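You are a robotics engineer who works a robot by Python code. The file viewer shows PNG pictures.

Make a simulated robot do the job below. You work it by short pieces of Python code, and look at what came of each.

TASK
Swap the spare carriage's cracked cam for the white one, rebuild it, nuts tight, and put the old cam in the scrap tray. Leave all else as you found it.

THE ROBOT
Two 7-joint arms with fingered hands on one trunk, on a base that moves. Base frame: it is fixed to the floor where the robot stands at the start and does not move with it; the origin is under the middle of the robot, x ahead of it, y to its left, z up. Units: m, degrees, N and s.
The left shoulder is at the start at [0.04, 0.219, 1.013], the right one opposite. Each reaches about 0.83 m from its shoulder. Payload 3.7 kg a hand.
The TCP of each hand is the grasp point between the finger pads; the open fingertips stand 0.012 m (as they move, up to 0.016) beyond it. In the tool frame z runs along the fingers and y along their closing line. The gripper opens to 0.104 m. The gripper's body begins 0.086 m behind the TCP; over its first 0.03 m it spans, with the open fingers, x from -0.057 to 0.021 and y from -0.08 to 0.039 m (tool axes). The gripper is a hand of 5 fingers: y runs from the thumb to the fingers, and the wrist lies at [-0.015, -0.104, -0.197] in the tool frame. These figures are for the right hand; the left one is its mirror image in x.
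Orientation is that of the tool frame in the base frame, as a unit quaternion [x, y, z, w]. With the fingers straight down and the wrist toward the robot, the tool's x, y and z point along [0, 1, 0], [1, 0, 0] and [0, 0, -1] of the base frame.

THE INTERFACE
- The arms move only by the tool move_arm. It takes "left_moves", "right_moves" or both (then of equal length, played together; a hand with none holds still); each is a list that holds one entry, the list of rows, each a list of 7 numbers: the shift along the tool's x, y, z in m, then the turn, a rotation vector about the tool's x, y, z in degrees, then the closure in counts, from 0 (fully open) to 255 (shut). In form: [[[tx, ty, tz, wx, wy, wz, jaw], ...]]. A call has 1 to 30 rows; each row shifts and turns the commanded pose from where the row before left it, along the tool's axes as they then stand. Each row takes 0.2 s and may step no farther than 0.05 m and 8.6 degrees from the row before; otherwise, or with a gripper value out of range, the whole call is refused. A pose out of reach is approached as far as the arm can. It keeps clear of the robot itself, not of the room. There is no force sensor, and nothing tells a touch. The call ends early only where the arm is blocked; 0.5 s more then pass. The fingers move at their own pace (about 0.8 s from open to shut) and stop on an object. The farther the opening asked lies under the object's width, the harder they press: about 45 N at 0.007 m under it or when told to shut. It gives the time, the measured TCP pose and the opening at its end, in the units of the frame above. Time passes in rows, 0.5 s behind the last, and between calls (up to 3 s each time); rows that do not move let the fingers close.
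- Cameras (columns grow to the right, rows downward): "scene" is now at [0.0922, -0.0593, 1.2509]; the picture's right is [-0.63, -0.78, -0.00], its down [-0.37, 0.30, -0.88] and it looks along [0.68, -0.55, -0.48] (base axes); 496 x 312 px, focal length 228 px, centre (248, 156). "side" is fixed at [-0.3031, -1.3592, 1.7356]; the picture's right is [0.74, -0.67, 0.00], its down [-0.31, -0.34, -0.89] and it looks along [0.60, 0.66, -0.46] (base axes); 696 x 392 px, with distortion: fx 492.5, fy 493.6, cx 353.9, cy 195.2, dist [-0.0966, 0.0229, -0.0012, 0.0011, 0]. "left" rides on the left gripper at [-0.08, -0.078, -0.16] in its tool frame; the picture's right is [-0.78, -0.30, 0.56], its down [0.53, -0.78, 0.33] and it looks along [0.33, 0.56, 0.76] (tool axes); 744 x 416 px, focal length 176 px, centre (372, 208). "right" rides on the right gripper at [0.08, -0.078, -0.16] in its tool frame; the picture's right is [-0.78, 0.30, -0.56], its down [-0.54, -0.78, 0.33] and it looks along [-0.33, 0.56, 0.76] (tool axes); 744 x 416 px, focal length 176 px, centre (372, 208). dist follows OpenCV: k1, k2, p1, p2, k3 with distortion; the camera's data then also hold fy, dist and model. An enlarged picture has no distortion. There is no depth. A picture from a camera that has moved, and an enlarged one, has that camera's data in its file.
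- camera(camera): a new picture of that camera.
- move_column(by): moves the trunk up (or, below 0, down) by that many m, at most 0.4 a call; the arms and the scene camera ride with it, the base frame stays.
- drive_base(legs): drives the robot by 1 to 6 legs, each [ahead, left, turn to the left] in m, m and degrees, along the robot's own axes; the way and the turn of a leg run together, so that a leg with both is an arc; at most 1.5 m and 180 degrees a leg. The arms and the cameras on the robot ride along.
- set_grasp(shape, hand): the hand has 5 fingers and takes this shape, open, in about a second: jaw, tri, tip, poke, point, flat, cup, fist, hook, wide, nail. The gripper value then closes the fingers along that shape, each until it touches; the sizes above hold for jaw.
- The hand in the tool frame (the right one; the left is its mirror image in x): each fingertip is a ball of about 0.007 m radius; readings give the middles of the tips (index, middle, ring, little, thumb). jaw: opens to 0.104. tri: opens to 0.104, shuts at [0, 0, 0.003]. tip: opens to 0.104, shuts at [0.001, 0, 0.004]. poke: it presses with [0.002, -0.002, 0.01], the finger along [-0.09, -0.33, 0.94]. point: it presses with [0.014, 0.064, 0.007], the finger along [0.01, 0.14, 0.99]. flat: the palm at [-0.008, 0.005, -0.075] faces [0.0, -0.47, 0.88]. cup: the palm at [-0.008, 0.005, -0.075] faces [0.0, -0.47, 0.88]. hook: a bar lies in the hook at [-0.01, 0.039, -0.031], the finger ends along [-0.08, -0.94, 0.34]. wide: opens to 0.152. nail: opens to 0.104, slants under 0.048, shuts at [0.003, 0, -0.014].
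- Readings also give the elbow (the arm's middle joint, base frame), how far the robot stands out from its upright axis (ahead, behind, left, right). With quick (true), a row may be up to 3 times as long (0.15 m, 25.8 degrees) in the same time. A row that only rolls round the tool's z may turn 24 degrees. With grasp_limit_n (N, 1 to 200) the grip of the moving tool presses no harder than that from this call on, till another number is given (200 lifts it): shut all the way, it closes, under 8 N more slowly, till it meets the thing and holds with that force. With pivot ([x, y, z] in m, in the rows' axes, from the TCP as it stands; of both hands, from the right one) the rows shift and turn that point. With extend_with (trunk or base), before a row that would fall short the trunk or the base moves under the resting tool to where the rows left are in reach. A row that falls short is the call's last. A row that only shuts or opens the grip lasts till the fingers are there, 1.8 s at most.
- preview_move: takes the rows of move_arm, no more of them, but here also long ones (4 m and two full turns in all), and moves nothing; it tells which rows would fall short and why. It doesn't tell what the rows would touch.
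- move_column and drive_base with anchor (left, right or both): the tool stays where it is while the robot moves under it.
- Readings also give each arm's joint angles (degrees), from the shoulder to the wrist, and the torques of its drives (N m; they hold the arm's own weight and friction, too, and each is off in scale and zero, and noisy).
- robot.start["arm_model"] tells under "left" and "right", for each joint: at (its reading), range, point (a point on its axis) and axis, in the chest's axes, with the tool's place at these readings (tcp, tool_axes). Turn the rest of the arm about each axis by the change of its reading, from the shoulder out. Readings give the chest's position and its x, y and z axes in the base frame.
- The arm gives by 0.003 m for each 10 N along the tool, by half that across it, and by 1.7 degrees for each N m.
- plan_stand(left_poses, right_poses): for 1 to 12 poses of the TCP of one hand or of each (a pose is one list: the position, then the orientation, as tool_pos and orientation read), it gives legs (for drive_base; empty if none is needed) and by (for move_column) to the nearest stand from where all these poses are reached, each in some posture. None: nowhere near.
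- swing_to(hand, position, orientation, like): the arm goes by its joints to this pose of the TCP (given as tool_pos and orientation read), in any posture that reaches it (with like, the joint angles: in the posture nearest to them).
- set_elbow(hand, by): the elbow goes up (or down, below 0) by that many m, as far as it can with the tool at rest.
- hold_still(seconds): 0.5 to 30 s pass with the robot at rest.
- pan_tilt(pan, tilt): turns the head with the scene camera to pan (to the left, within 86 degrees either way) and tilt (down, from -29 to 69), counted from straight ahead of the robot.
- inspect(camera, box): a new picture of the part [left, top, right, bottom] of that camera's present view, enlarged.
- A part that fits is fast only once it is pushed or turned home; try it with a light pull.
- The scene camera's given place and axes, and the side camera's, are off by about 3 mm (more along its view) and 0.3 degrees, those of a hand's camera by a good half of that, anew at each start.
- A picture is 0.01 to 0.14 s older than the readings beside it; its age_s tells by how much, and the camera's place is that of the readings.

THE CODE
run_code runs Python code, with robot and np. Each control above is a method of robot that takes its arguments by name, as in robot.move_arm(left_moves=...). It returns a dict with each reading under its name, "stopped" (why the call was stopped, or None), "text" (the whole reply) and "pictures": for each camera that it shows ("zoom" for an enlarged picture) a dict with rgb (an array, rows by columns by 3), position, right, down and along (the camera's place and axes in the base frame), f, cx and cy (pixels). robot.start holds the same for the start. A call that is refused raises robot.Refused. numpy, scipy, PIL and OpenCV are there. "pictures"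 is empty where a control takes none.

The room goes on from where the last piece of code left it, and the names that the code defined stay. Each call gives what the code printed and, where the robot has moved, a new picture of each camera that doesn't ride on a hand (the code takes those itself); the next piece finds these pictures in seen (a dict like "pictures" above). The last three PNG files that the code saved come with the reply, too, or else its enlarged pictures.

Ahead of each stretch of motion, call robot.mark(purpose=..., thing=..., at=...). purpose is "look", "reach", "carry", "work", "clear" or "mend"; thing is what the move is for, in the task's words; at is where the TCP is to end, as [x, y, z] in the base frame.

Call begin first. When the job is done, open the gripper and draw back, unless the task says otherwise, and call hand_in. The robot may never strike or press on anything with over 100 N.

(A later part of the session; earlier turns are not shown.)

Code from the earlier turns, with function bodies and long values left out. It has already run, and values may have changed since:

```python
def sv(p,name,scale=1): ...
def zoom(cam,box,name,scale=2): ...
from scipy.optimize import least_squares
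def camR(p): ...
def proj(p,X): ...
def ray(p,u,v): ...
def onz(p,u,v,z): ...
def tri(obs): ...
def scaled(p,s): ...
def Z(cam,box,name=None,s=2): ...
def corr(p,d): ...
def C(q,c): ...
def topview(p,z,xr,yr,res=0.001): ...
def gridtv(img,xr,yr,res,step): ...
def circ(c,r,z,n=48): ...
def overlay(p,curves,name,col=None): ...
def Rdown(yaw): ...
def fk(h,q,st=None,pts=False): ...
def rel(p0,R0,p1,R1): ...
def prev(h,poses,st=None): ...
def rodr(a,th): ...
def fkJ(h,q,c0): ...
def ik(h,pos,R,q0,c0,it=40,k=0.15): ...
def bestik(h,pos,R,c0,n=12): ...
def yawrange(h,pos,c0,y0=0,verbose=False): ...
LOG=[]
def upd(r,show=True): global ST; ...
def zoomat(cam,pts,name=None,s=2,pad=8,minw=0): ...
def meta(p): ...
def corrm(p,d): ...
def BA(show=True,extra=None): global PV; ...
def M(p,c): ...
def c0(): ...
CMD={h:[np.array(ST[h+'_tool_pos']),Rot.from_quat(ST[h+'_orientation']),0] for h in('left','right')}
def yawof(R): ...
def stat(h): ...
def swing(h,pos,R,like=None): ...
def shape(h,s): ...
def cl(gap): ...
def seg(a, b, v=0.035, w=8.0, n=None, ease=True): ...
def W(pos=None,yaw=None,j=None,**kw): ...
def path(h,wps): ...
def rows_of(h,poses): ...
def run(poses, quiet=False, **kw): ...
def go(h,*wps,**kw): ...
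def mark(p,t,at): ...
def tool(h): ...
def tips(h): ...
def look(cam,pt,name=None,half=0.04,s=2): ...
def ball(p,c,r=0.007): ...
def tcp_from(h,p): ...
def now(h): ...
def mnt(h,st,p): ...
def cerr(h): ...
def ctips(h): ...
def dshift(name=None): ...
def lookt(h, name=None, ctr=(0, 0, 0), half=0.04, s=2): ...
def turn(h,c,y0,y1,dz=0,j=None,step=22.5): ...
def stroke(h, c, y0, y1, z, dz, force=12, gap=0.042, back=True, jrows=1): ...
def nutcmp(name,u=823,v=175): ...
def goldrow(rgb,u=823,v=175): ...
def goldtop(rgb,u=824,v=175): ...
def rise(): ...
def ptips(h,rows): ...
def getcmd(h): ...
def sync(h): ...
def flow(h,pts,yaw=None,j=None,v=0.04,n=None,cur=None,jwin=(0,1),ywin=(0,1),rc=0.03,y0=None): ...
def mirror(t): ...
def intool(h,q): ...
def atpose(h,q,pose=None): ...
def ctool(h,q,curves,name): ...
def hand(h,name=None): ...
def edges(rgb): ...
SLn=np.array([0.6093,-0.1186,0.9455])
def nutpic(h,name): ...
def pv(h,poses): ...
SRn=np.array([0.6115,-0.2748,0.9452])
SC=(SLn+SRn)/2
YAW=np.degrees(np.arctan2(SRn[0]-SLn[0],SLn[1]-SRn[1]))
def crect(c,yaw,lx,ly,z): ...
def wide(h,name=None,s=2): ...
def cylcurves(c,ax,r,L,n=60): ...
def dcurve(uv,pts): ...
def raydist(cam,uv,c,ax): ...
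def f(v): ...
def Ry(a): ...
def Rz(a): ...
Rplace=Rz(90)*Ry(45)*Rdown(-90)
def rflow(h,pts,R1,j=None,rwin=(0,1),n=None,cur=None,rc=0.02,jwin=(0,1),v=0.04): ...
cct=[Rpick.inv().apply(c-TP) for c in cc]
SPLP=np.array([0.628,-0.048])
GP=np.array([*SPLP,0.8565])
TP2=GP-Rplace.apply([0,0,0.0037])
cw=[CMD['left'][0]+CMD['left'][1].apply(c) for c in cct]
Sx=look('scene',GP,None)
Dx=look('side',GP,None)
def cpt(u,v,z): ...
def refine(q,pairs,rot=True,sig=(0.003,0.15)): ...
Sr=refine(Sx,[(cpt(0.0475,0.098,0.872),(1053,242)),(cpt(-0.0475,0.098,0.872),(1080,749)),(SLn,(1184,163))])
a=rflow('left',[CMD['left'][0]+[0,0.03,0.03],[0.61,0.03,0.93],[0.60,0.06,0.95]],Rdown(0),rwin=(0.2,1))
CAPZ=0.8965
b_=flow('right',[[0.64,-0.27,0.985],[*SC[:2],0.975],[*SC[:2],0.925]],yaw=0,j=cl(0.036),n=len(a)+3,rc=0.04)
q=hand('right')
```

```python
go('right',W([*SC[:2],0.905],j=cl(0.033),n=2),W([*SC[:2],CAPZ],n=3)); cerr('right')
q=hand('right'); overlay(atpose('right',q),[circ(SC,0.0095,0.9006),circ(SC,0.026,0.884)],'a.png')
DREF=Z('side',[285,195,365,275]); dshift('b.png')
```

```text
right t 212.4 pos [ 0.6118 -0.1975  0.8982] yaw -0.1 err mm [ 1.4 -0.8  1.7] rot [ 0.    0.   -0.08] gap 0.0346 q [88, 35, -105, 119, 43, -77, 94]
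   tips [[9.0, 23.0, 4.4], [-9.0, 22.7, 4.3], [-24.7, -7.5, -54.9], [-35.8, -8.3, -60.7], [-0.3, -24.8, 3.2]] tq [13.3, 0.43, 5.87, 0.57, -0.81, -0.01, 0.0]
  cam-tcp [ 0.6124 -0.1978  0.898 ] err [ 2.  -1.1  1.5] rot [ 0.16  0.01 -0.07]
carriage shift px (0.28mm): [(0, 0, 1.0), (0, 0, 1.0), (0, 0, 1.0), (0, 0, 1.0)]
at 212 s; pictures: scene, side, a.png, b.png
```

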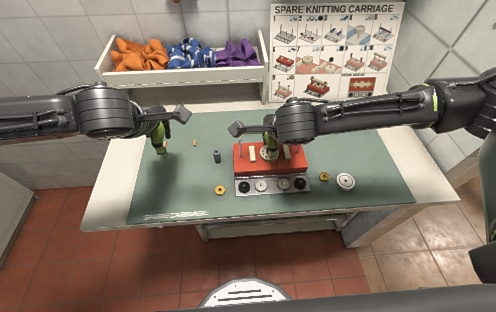

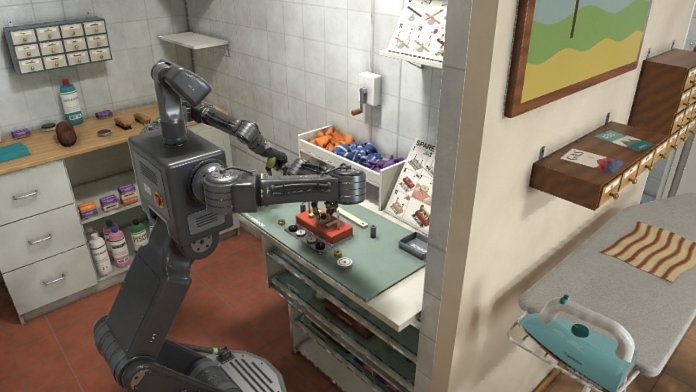

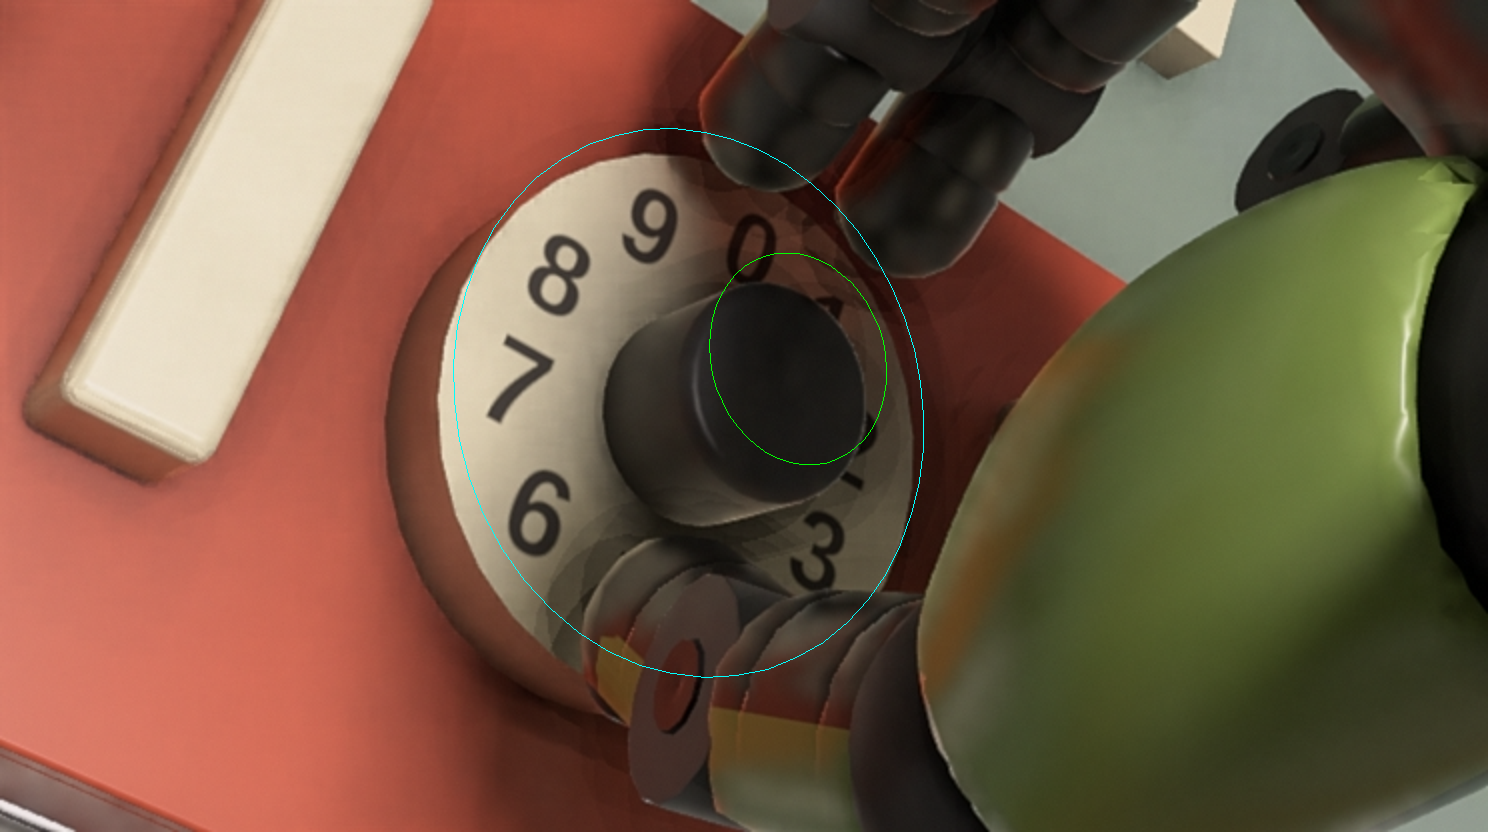

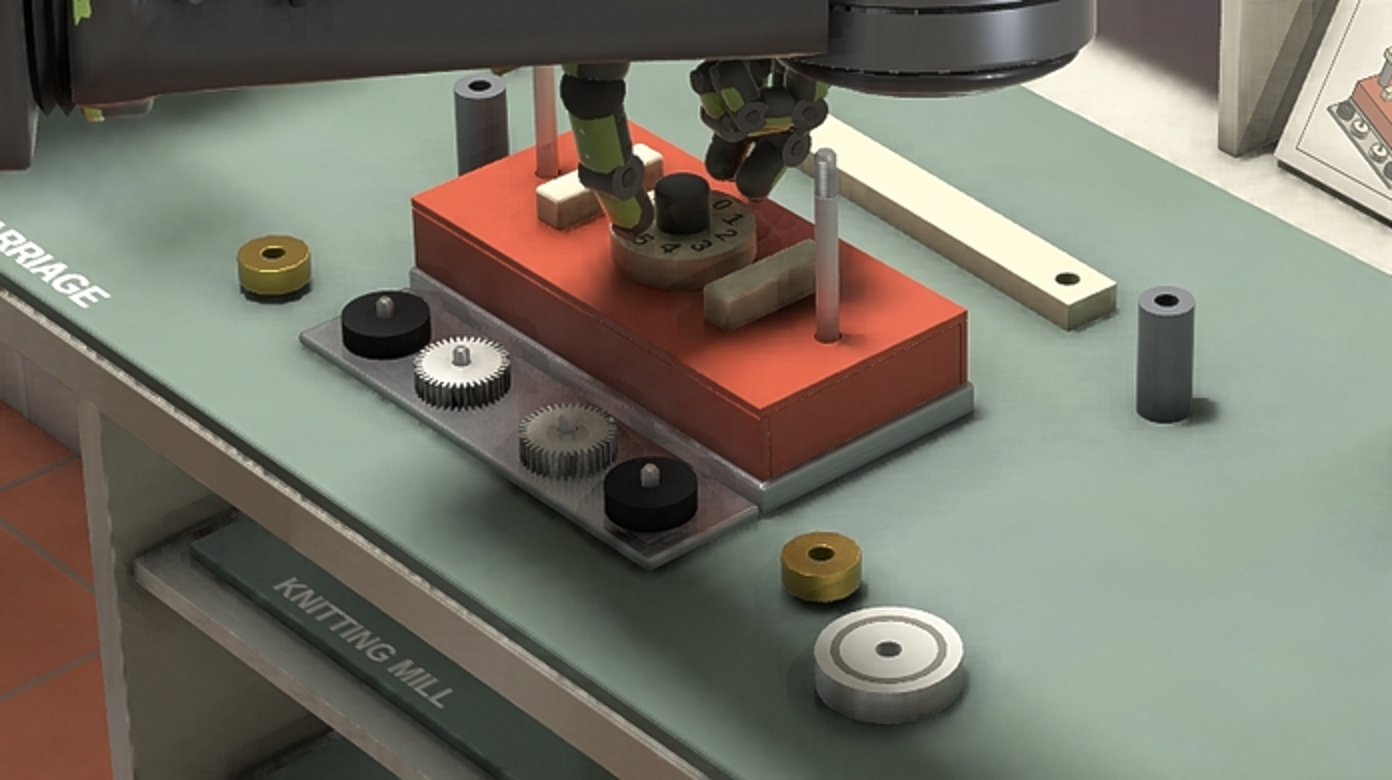

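```python
sync('right')
for zt in(-0.004,-0.0026):
    print(onz(intool('right',q),774,393,zt))
Dx=M(Z('side',[285,195,365,275]),'side')
for l in LOG[-12:]: print(l['t'],l['chest position'],l['chest axes'][2],l['robot x, y, heading'])
```

```text
right cmd [ 0.6109 -0.1967  0.8963] diff mm [ 0.51  0.05 -0.18] rot [-0.02 -0.11  0.03] rms 0.19
  tips [[8.9, 22.7, 4.2], [-9.1, 22.9, 4.1], [-25.0, -7.2, -54.8], [-36.0, -8.2, -60.8], [0.0, -25.1, 3.1]]
[ 0.00133039 -0.00423906 -0.004     ]
[ 0.00062438 -0.0035771  -0.0026    ]
187.1 [0.1513, -0.1094, 1.1717] [0.0025, -0.001, 1.0] [0.148, -0.111, 0.2]
188.7 [0.1514, -0.1094, 1.1717] [0.0026, -0.0009, 1.0] [0.148, -0.111, 0.2]
190.8 [0.1514, -0.1094, 1.1717] [0.0026, -0.001, 1.0] [0.148, -0.111, 0.2]
192.6 [0.1519, -0.1096, 1.1744] [0.0026, -0.0008, 1.0] [0.148, -0.111, 0.2]
194.1 [0.1516, -0.1094, 1.1744] [0.0024, -0.0007, 1.0] [0.148, -0.111, 0.2]
198.9 [0.1506, -0.1091, 1.1752] [0.0021, -0.0003, 1.0] [0.148, -0.111, 0.2]
201.0 [0.1504, -0.1092, 1.1752] [0.0019, -0.0004, 1.0] [0.148, -0.111, 0.2]
202.0 [0.1505, -0.1092, 1.1752] [0.002, -0.0004, 1.0] [0.148, -0.1111, 0.2]
205.9 [0.1507, -0.1091, 1.1757] [0.0022, -0.0003, 1.0] [0.148, -0.1111, 0.2]
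208.0 [0.1507, -0.1091, 1.1757] [0.0021, -0.0003, 1.0] [0.148, -0.111, 0.2]
211.1 [0.15, -0.1091, 1.1759] [0.0023, 0.0003, 1.0] [0.148, -0.111, 0.2]
212.4 [0.15, -0.109, 1.1759] [0.0023, 0.0004, 1.0] [0.148, -0.111, 0.2]
at 212 s; pictures: scene, side, 392_zoom.png
```

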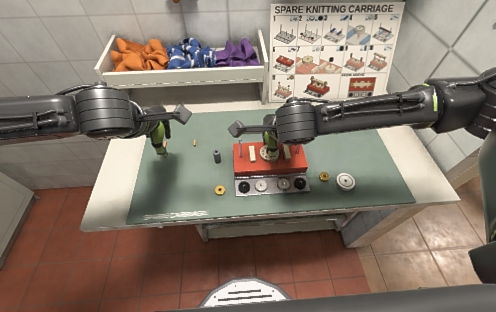

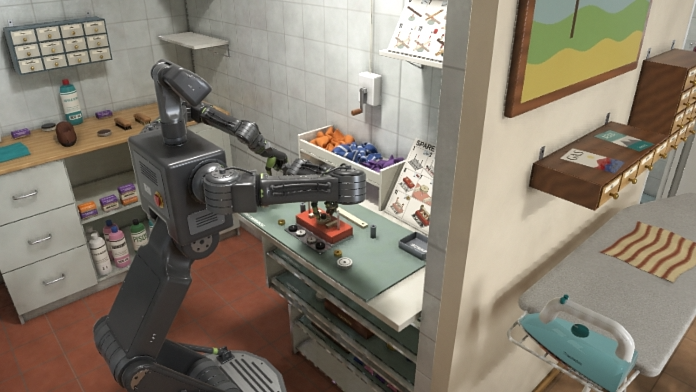

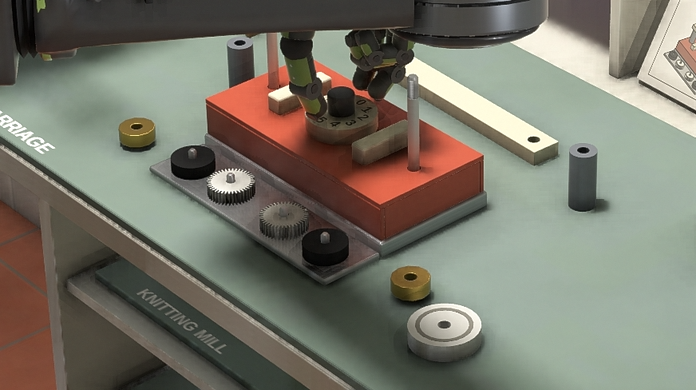

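```python
go('right',W(d=[-0.0022,0.0007,-0.0005],n=1),W(j=255,n=1),W(n=2),grasp_limit_n=18); cerr('right'); CAP0=hand('right','a.png')
mark('work','cap',[*SC[:2],0.905])
go('right',W(d=[0,0,0.005],n=3)); cerr('right'); dshift('c.png'); q=hand('right','b.png')
```

```text
right t 214.7 pos [ 0.6089 -0.1963  0.8965] yaw -0.1 err mm [ 0.2 -0.3  0.7] rot [-0.06  0.19 -0.12] gap 0.0115 q [88, 35, -105, 119, 43, -77, 94]
   tips [[9.3, 12.4, 4.8], [-8.0, 13.2, 3.9], [-25.5, -6.5, -61.6], [-35.9, -8.1, -68.7], [1.7, -14.5, 3.2]] tq [14.43, 0.6, 6.63, 0.05, -1.33, -0.28, 0.07]
  cam-tcp [ 0.6075 -0.1975  0.8953] err [-1.2 -1.5 -0.5] rot [ 0.08  0.13 -0.21]
right t 216.1 pos [ 0.6082 -0.1967  0.9004] yaw -0.1 err mm [-0.5 -0.7 -0.4] rot [ 0.02  0.11 -0.12] gap 0.0115 q [89, 35, -104, 120, 44, -77, 94]
   tips [[9.3, 12.4, 4.8], [-8.0, 13.2, 3.9], [-24.7, -4.2, -65.9], [-37.7, -6.3, -71.4], [1.7, -14.5, 3.2]] tq [13.04, -0.45, 6.02, 0.4, -0.85, 0.03, 0.05]
  cam-tcp [ 0.6086 -0.1962  0.9006] err [-0.1 -0.2 -0.2] rot [ 0.16  0.04 -0.24]
carriage shift px (0.28mm): [(0, 0, 1.0), (0, 0, 1.0), (0, 0, 0.99), (0, 0, 1.0)]
at 216 s; pictures: scene, side, a.png, c.png, b.png
```

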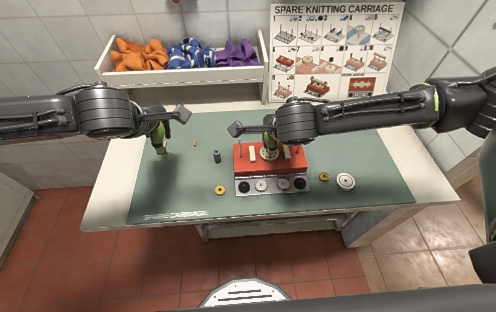

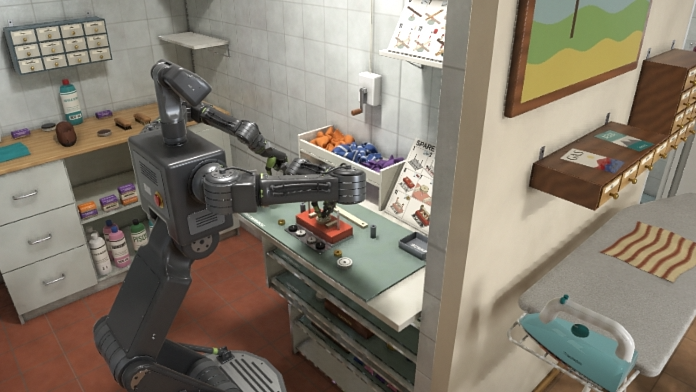

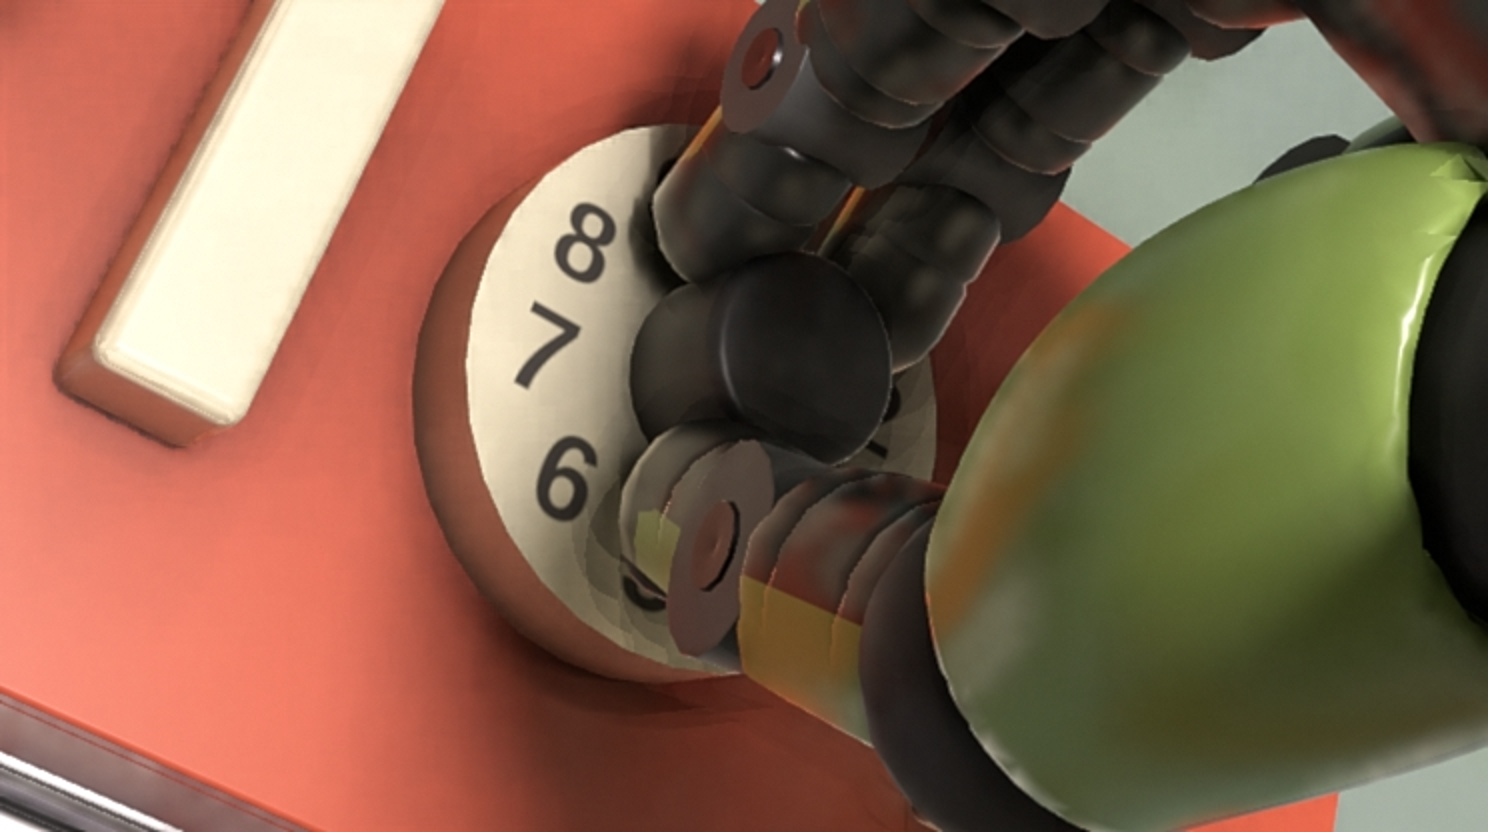

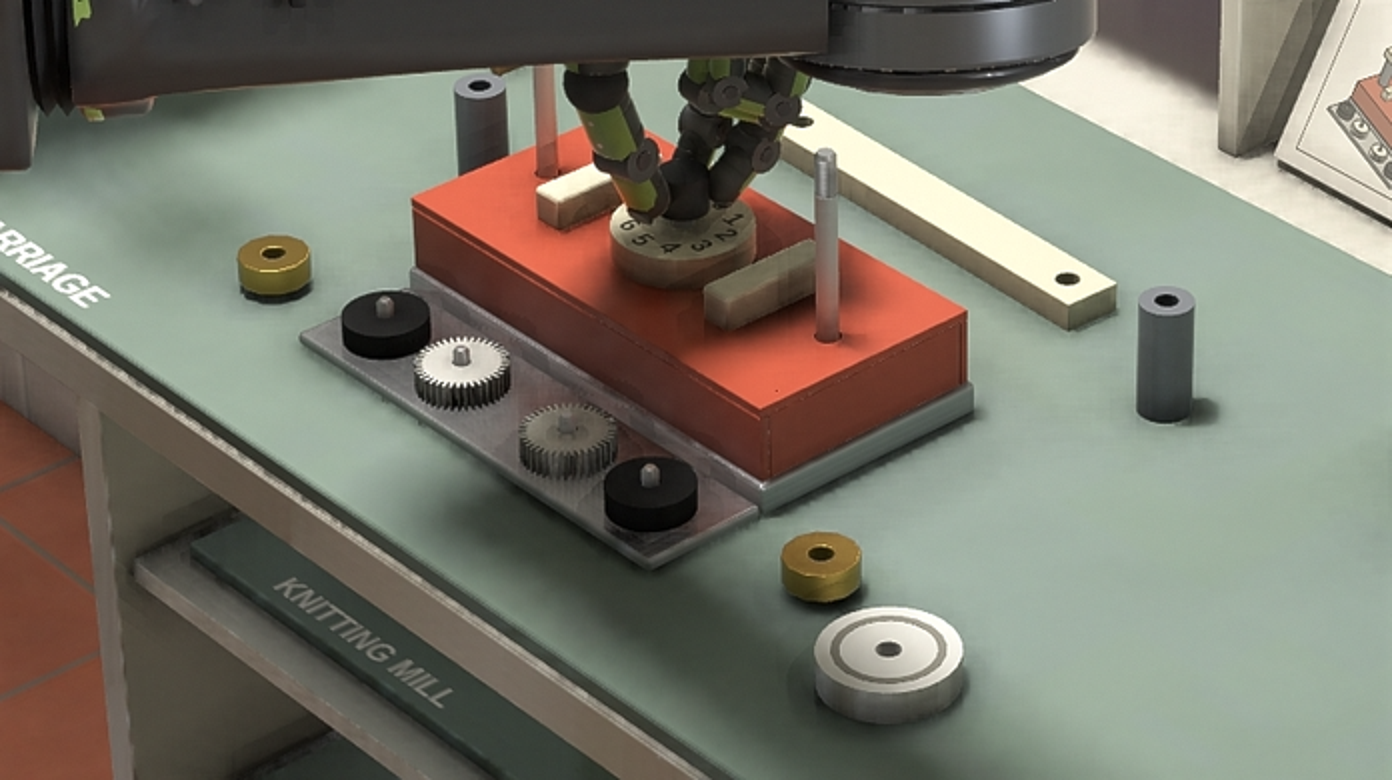

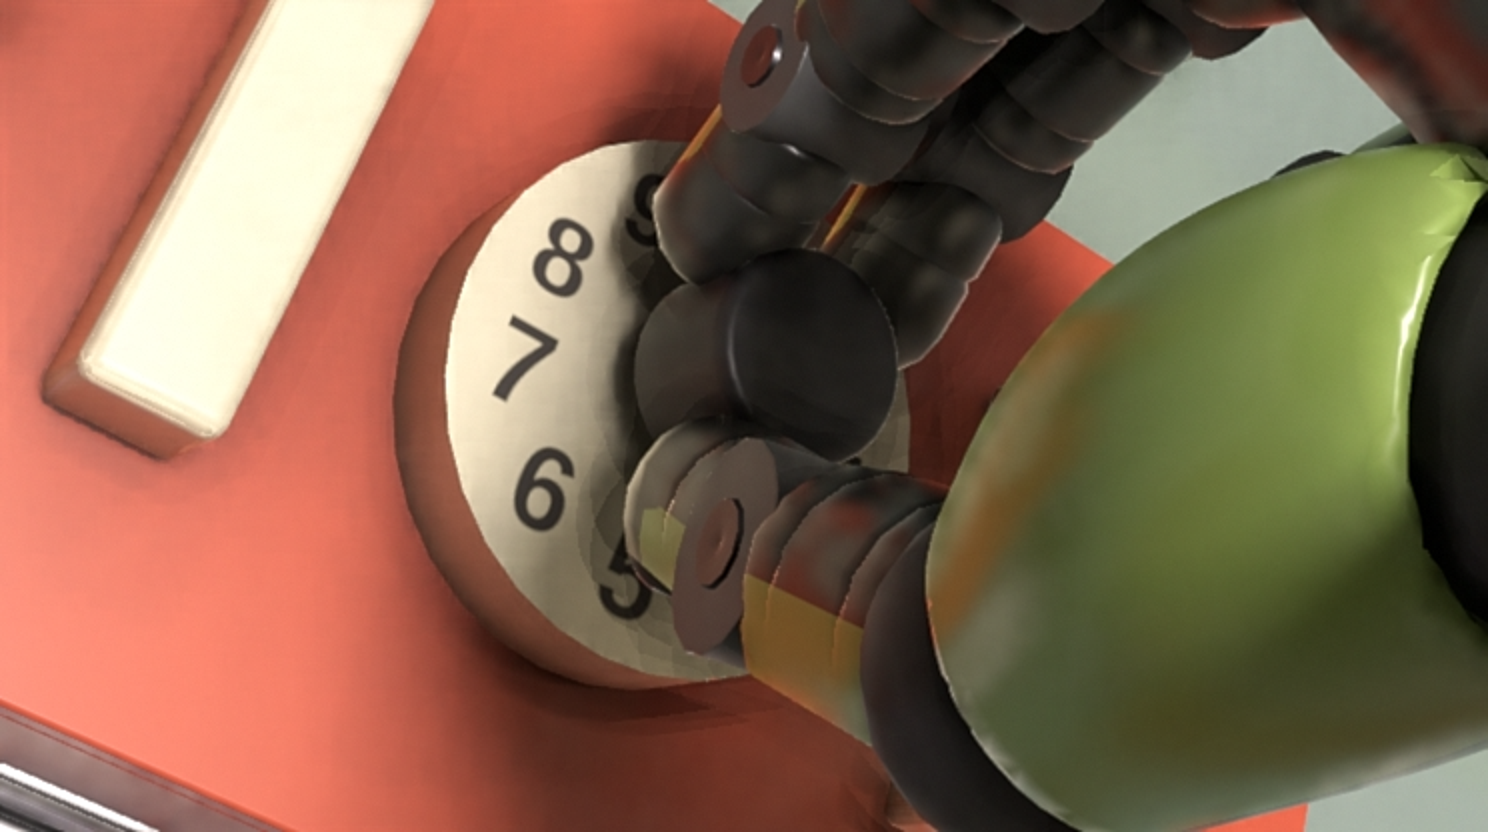

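```python
CAPP=np.array([0.625,-0.458])
c=CMD['right'][0]
a=path('right',[W([*c[:2],0.915],n=2)])
a+=flow('right',[[*c[:2],0.975],[0.62,-0.38,0.975],[*CAPP,0.93],[*CAPP,0.852]],cur=a[-1],rc=0.04)
assert pv('right',a)
mark('carry','cap',[*CAPP,0.843])
run({'right':a},grasp_limit_n=14); q=hand('right','a.png')
Sx=look('scene',[*SC[:2],0.885],'b.png',half=0.05)
```

```text
right t 220.2 pos [ 0.6265 -0.4591  0.852 ] yaw -0.1 err mm [ 1.5 -1.1  0. ] rot [ 0.    0.   -0.12] gap 0.0121 q [84, 74, -107, 110, 47, -43, 58]
   tips [[9.2, 10.8, 3.5], [-9.6, 12.5, 3.0], [-24.7, -4.2, -65.9], [-37.7, -6.3, -71.4], [1.3, -12.4, 2.3]] tq [10.2, 1.69, 6.5, 0.92, -0.36, 0.3, -0.01]
at 220 s; pictures: scene, side, a.png, b.png
```

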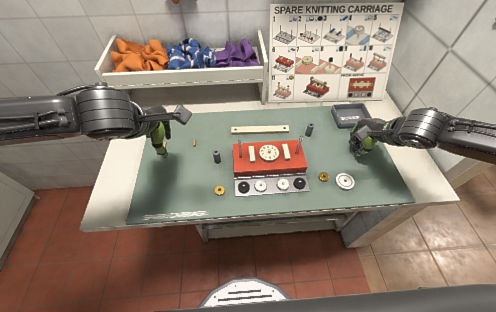

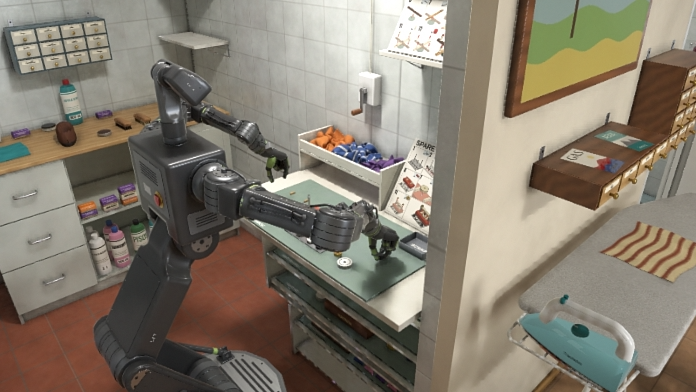

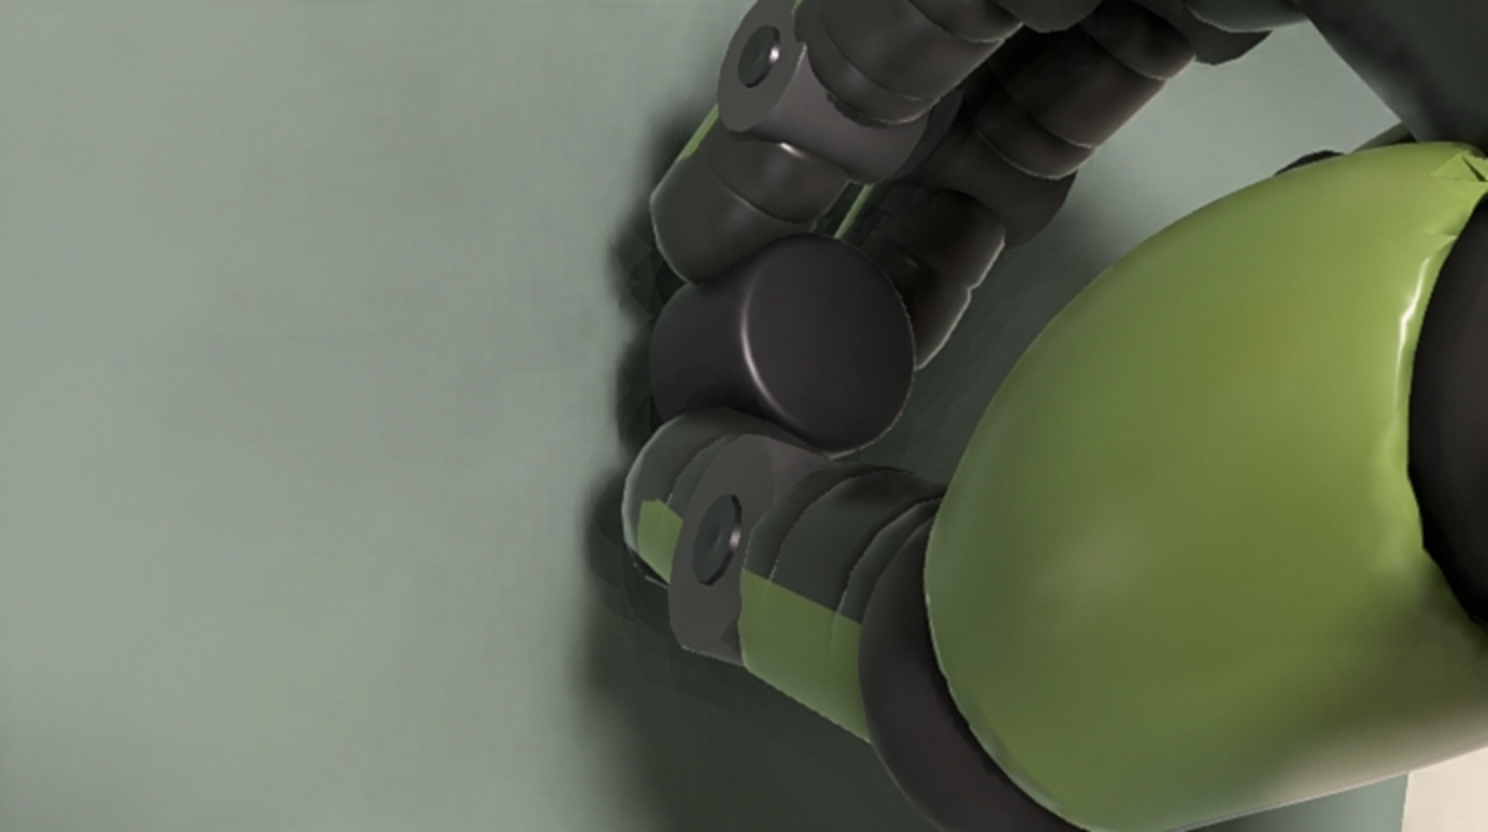

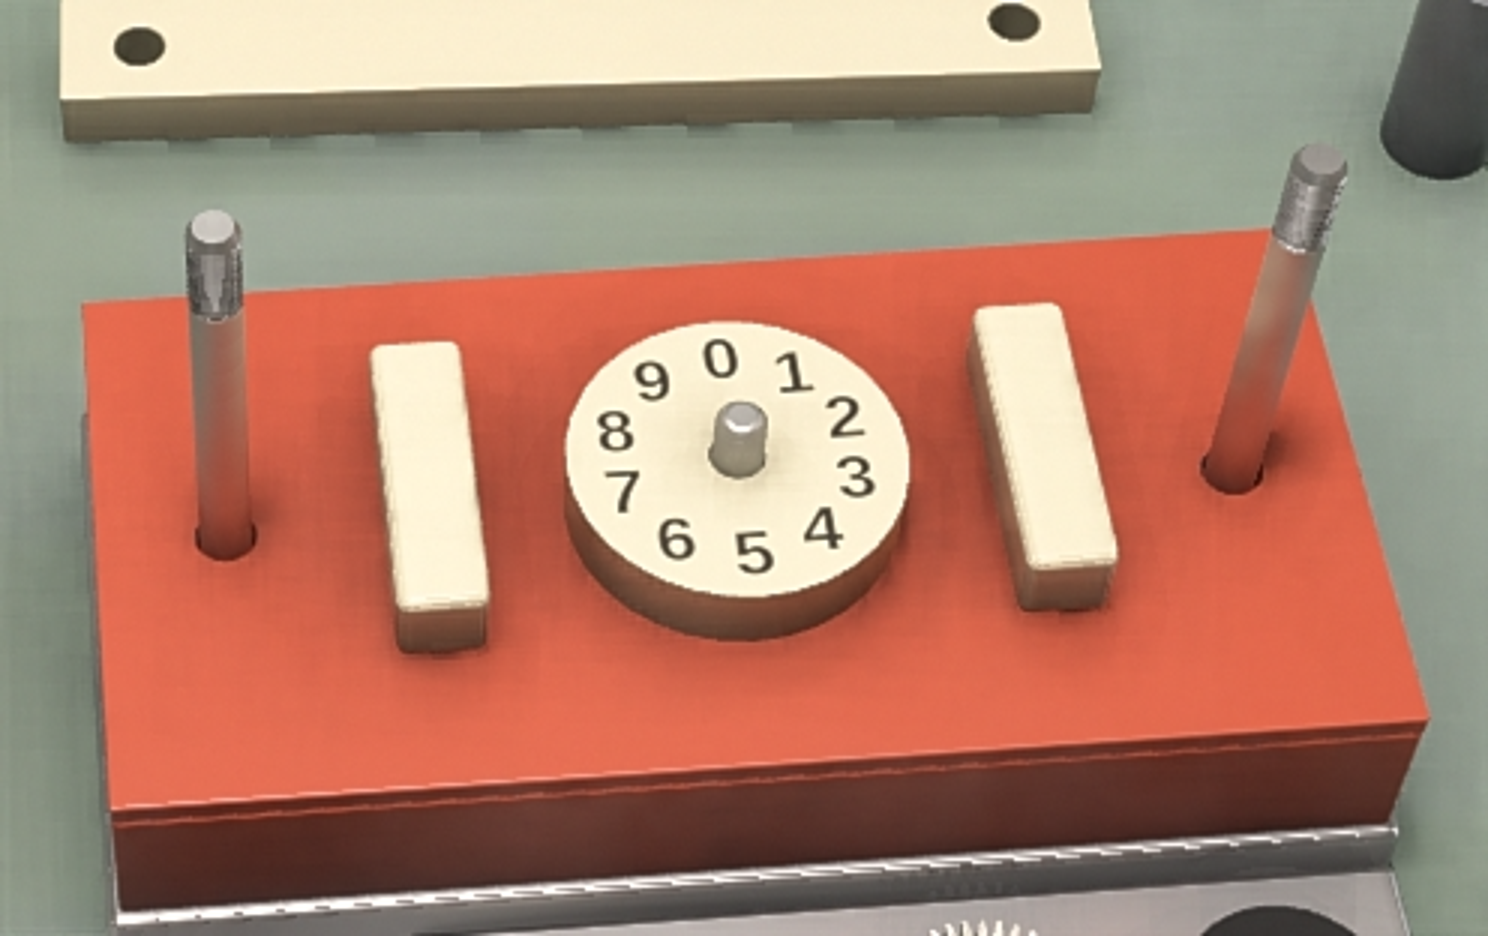

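```python
go('right',W([*CAPP,0.842],n=3),W(j=cl(0.036),n=1),quiet=True); CAPH=hand('right','c.png'); CAPPOSE=list(CMD['right'])
Sr=refine(Sx,[(cpt(0.0475,0.098,0.872),(82,304)),(cpt(-0.0475,0.098,0.872),(111,809)),(cpt(-0.0475,-0.098,0.872),(1429,718)),(SLn,(214,226)),(SRn,(1321,160))])
d_=ray(Sr,741,415); t_=np.linalg.lstsq(d_[:2,None],(SC[:2]-Sr['position'][:2]),rcond=None)[0][0]; print('centre pin top',Sr['position']+t_*d_)
ZD=0.8843
a=flow('right',[[*CAPP,0.90],[0.615,-0.36,0.98],[*SC[:2],0.98],[*SC[:2],0.905]],yaw=YAW,j=cl(0.072),rc=0.04,jwin=(0.15,0.7))
a+=seg(a[-1],[np.array([*SC[:2],ZD]),a[-1][1],cl(0.068)],n=4)
assert pv('right',a)
mark('reach','dial',[*SC[:2],ZD])
run({'right':a}); cerr('right')
q=hand('right'); overlay(atpose('right',q),[np.array([[*SC[:2],0.8935]]),circ(SC,0.026,0.884)],'a.png')
```

```text
refine [-1.4  0.5 -0.8] [-0.02  0.08 -0.1 ] res px [ 0.9  0.7 -0.5 -0.8  0.1 -0.3 -1.   0.8  0.5 -0.3]
centre pin top [ 0.6104604  -0.19643289  0.89440857]
right t 226.8 pos [ 0.6111 -0.1958  0.8842] yaw 0.8 err mm [ 0.7  0.9 -0.1] rot [0.08 0.08 0.  ] gap 0.0685 q [87, 35, -106, 118, 41, -75, 94]
   tips [[7.8, 41.2, 3.3], [-7.8, 41.6, 4.8], [-24.5, -7.1, -55.0], [-35.5, -8.2, -61.7], [-0.2, -42.9, 3.2]] tq [13.49, 0.59, 5.7, 0.87, -0.79, -0.01, 0.02]
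  cam-tcp [ 0.6103 -0.1956  0.8853] err [-0.1  1.1  1. ] rot [ 0.21  0.09 -0.05]
at 227 s; pictures: scene, side, c.png, a.png
```

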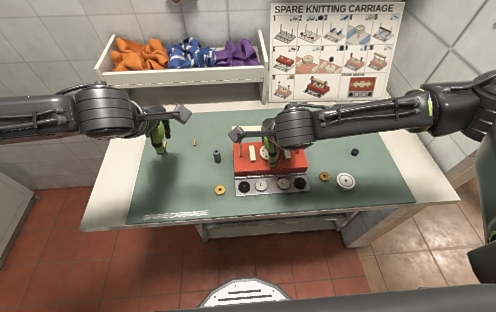

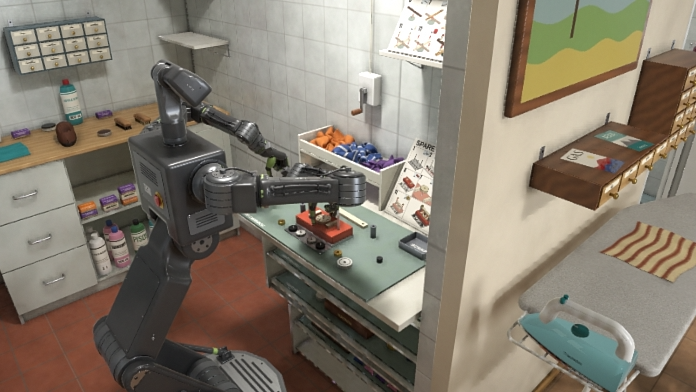

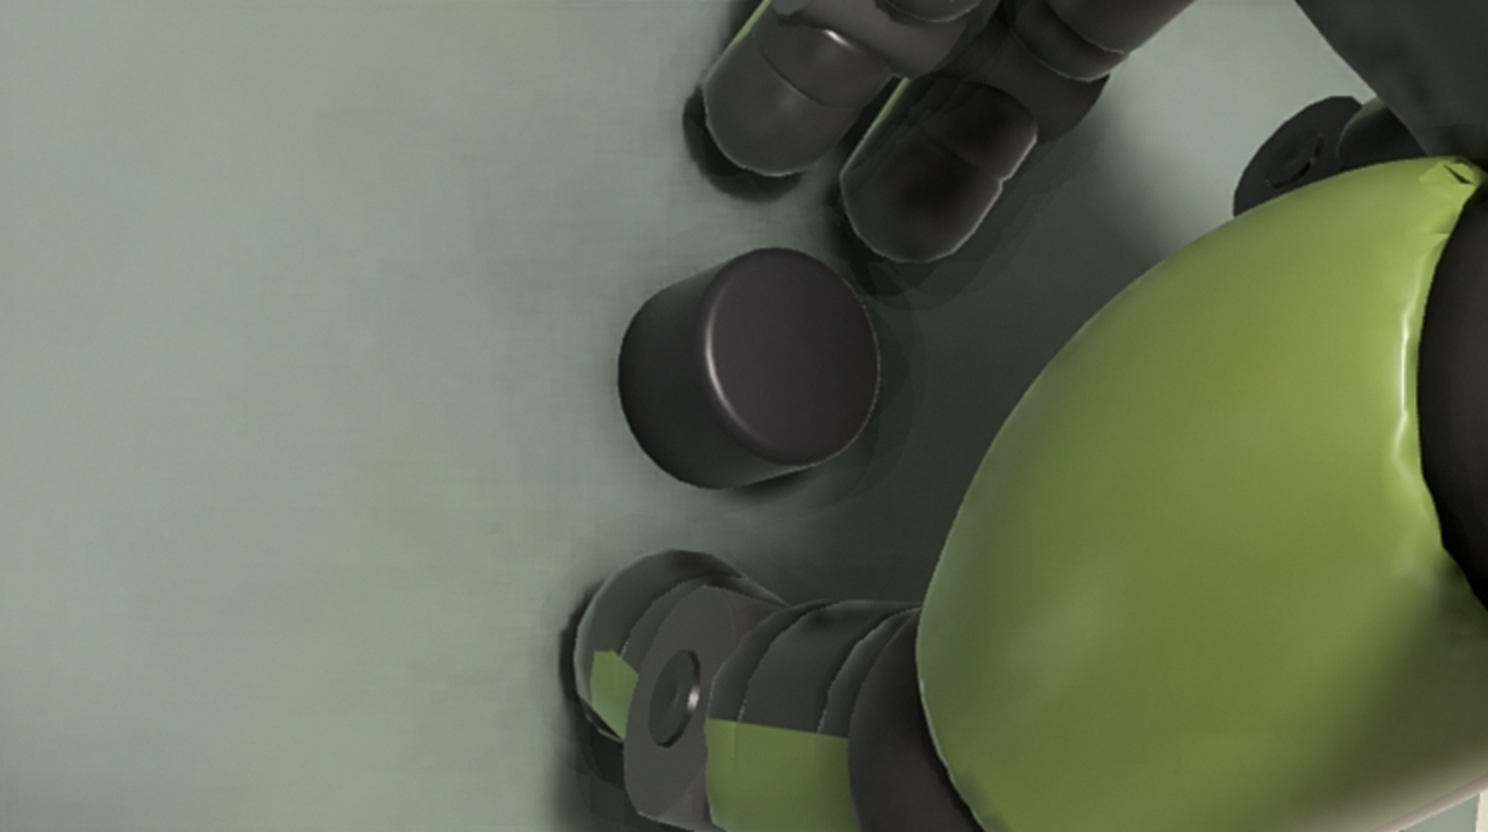

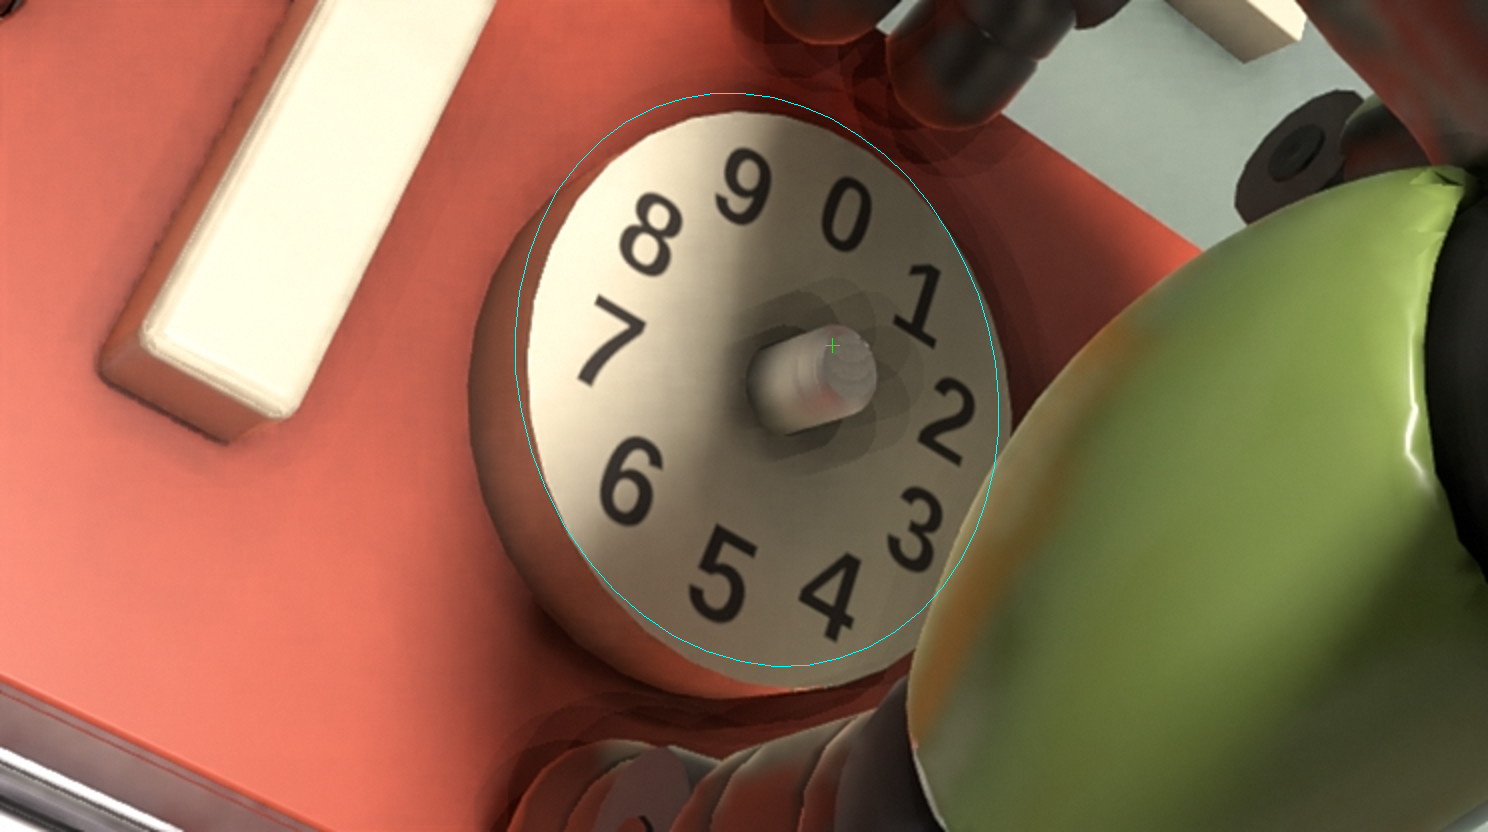

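```python
go('right',W(d=[-0.0002,-0.0015,-0.0003],n=1),W(j=255,n=1),W(n=2),grasp_limit_n=12); DIAL0=hand('right','a.png')
DIALP=np.array([0.625,-0.385])
mark('carry','dial',[*DIALP,0.8425])
go('right',W(d=[0,0,0.006],n=2),W(d=[0,0,0.014],n=2)); q=hand('right','b.png'); DIAL1=q
```

```text
right t 229.1 pos [ 0.6099 -0.1984  0.8833] yaw 0.8 err mm [-0.3 -0.2 -0.7] rot [0.16 0.   0.  ] gap 0.0424 q [87, 36, -106, 118, 41, -75, 94]
   tips [[9.2, 28.5, 3.9], [-6.9, 28.0, 3.7], [-25.5, -7.1, -63.2], [-35.7, -7.2, -68.1], [0.4, -29.9, 2.5]] tq [13.21, 0.31, 5.78, 1.05, -0.61, 0.03, 0.05]
right t 230.3 pos [ 0.6096 -0.1989  0.903 ] yaw 0.8 err mm [-0.6 -0.7 -1. ] rot [0.16 0.   0.  ] gap 0.0424 q [89, 36, -104, 120, 44, -76, 93]
   tips [[9.2, 28.5, 3.9], [-6.9, 28.0, 3.7], [-25.3, -5.1, -65.2], [-36.5, -5.1, -69.9], [1.9, -31.2, 2.7]] tq [13.43, 0.16, 6.04, 1.79, -0.19, -0.11, -0.01]
at 230 s; pictures: scene, side, a.png, b.png
```

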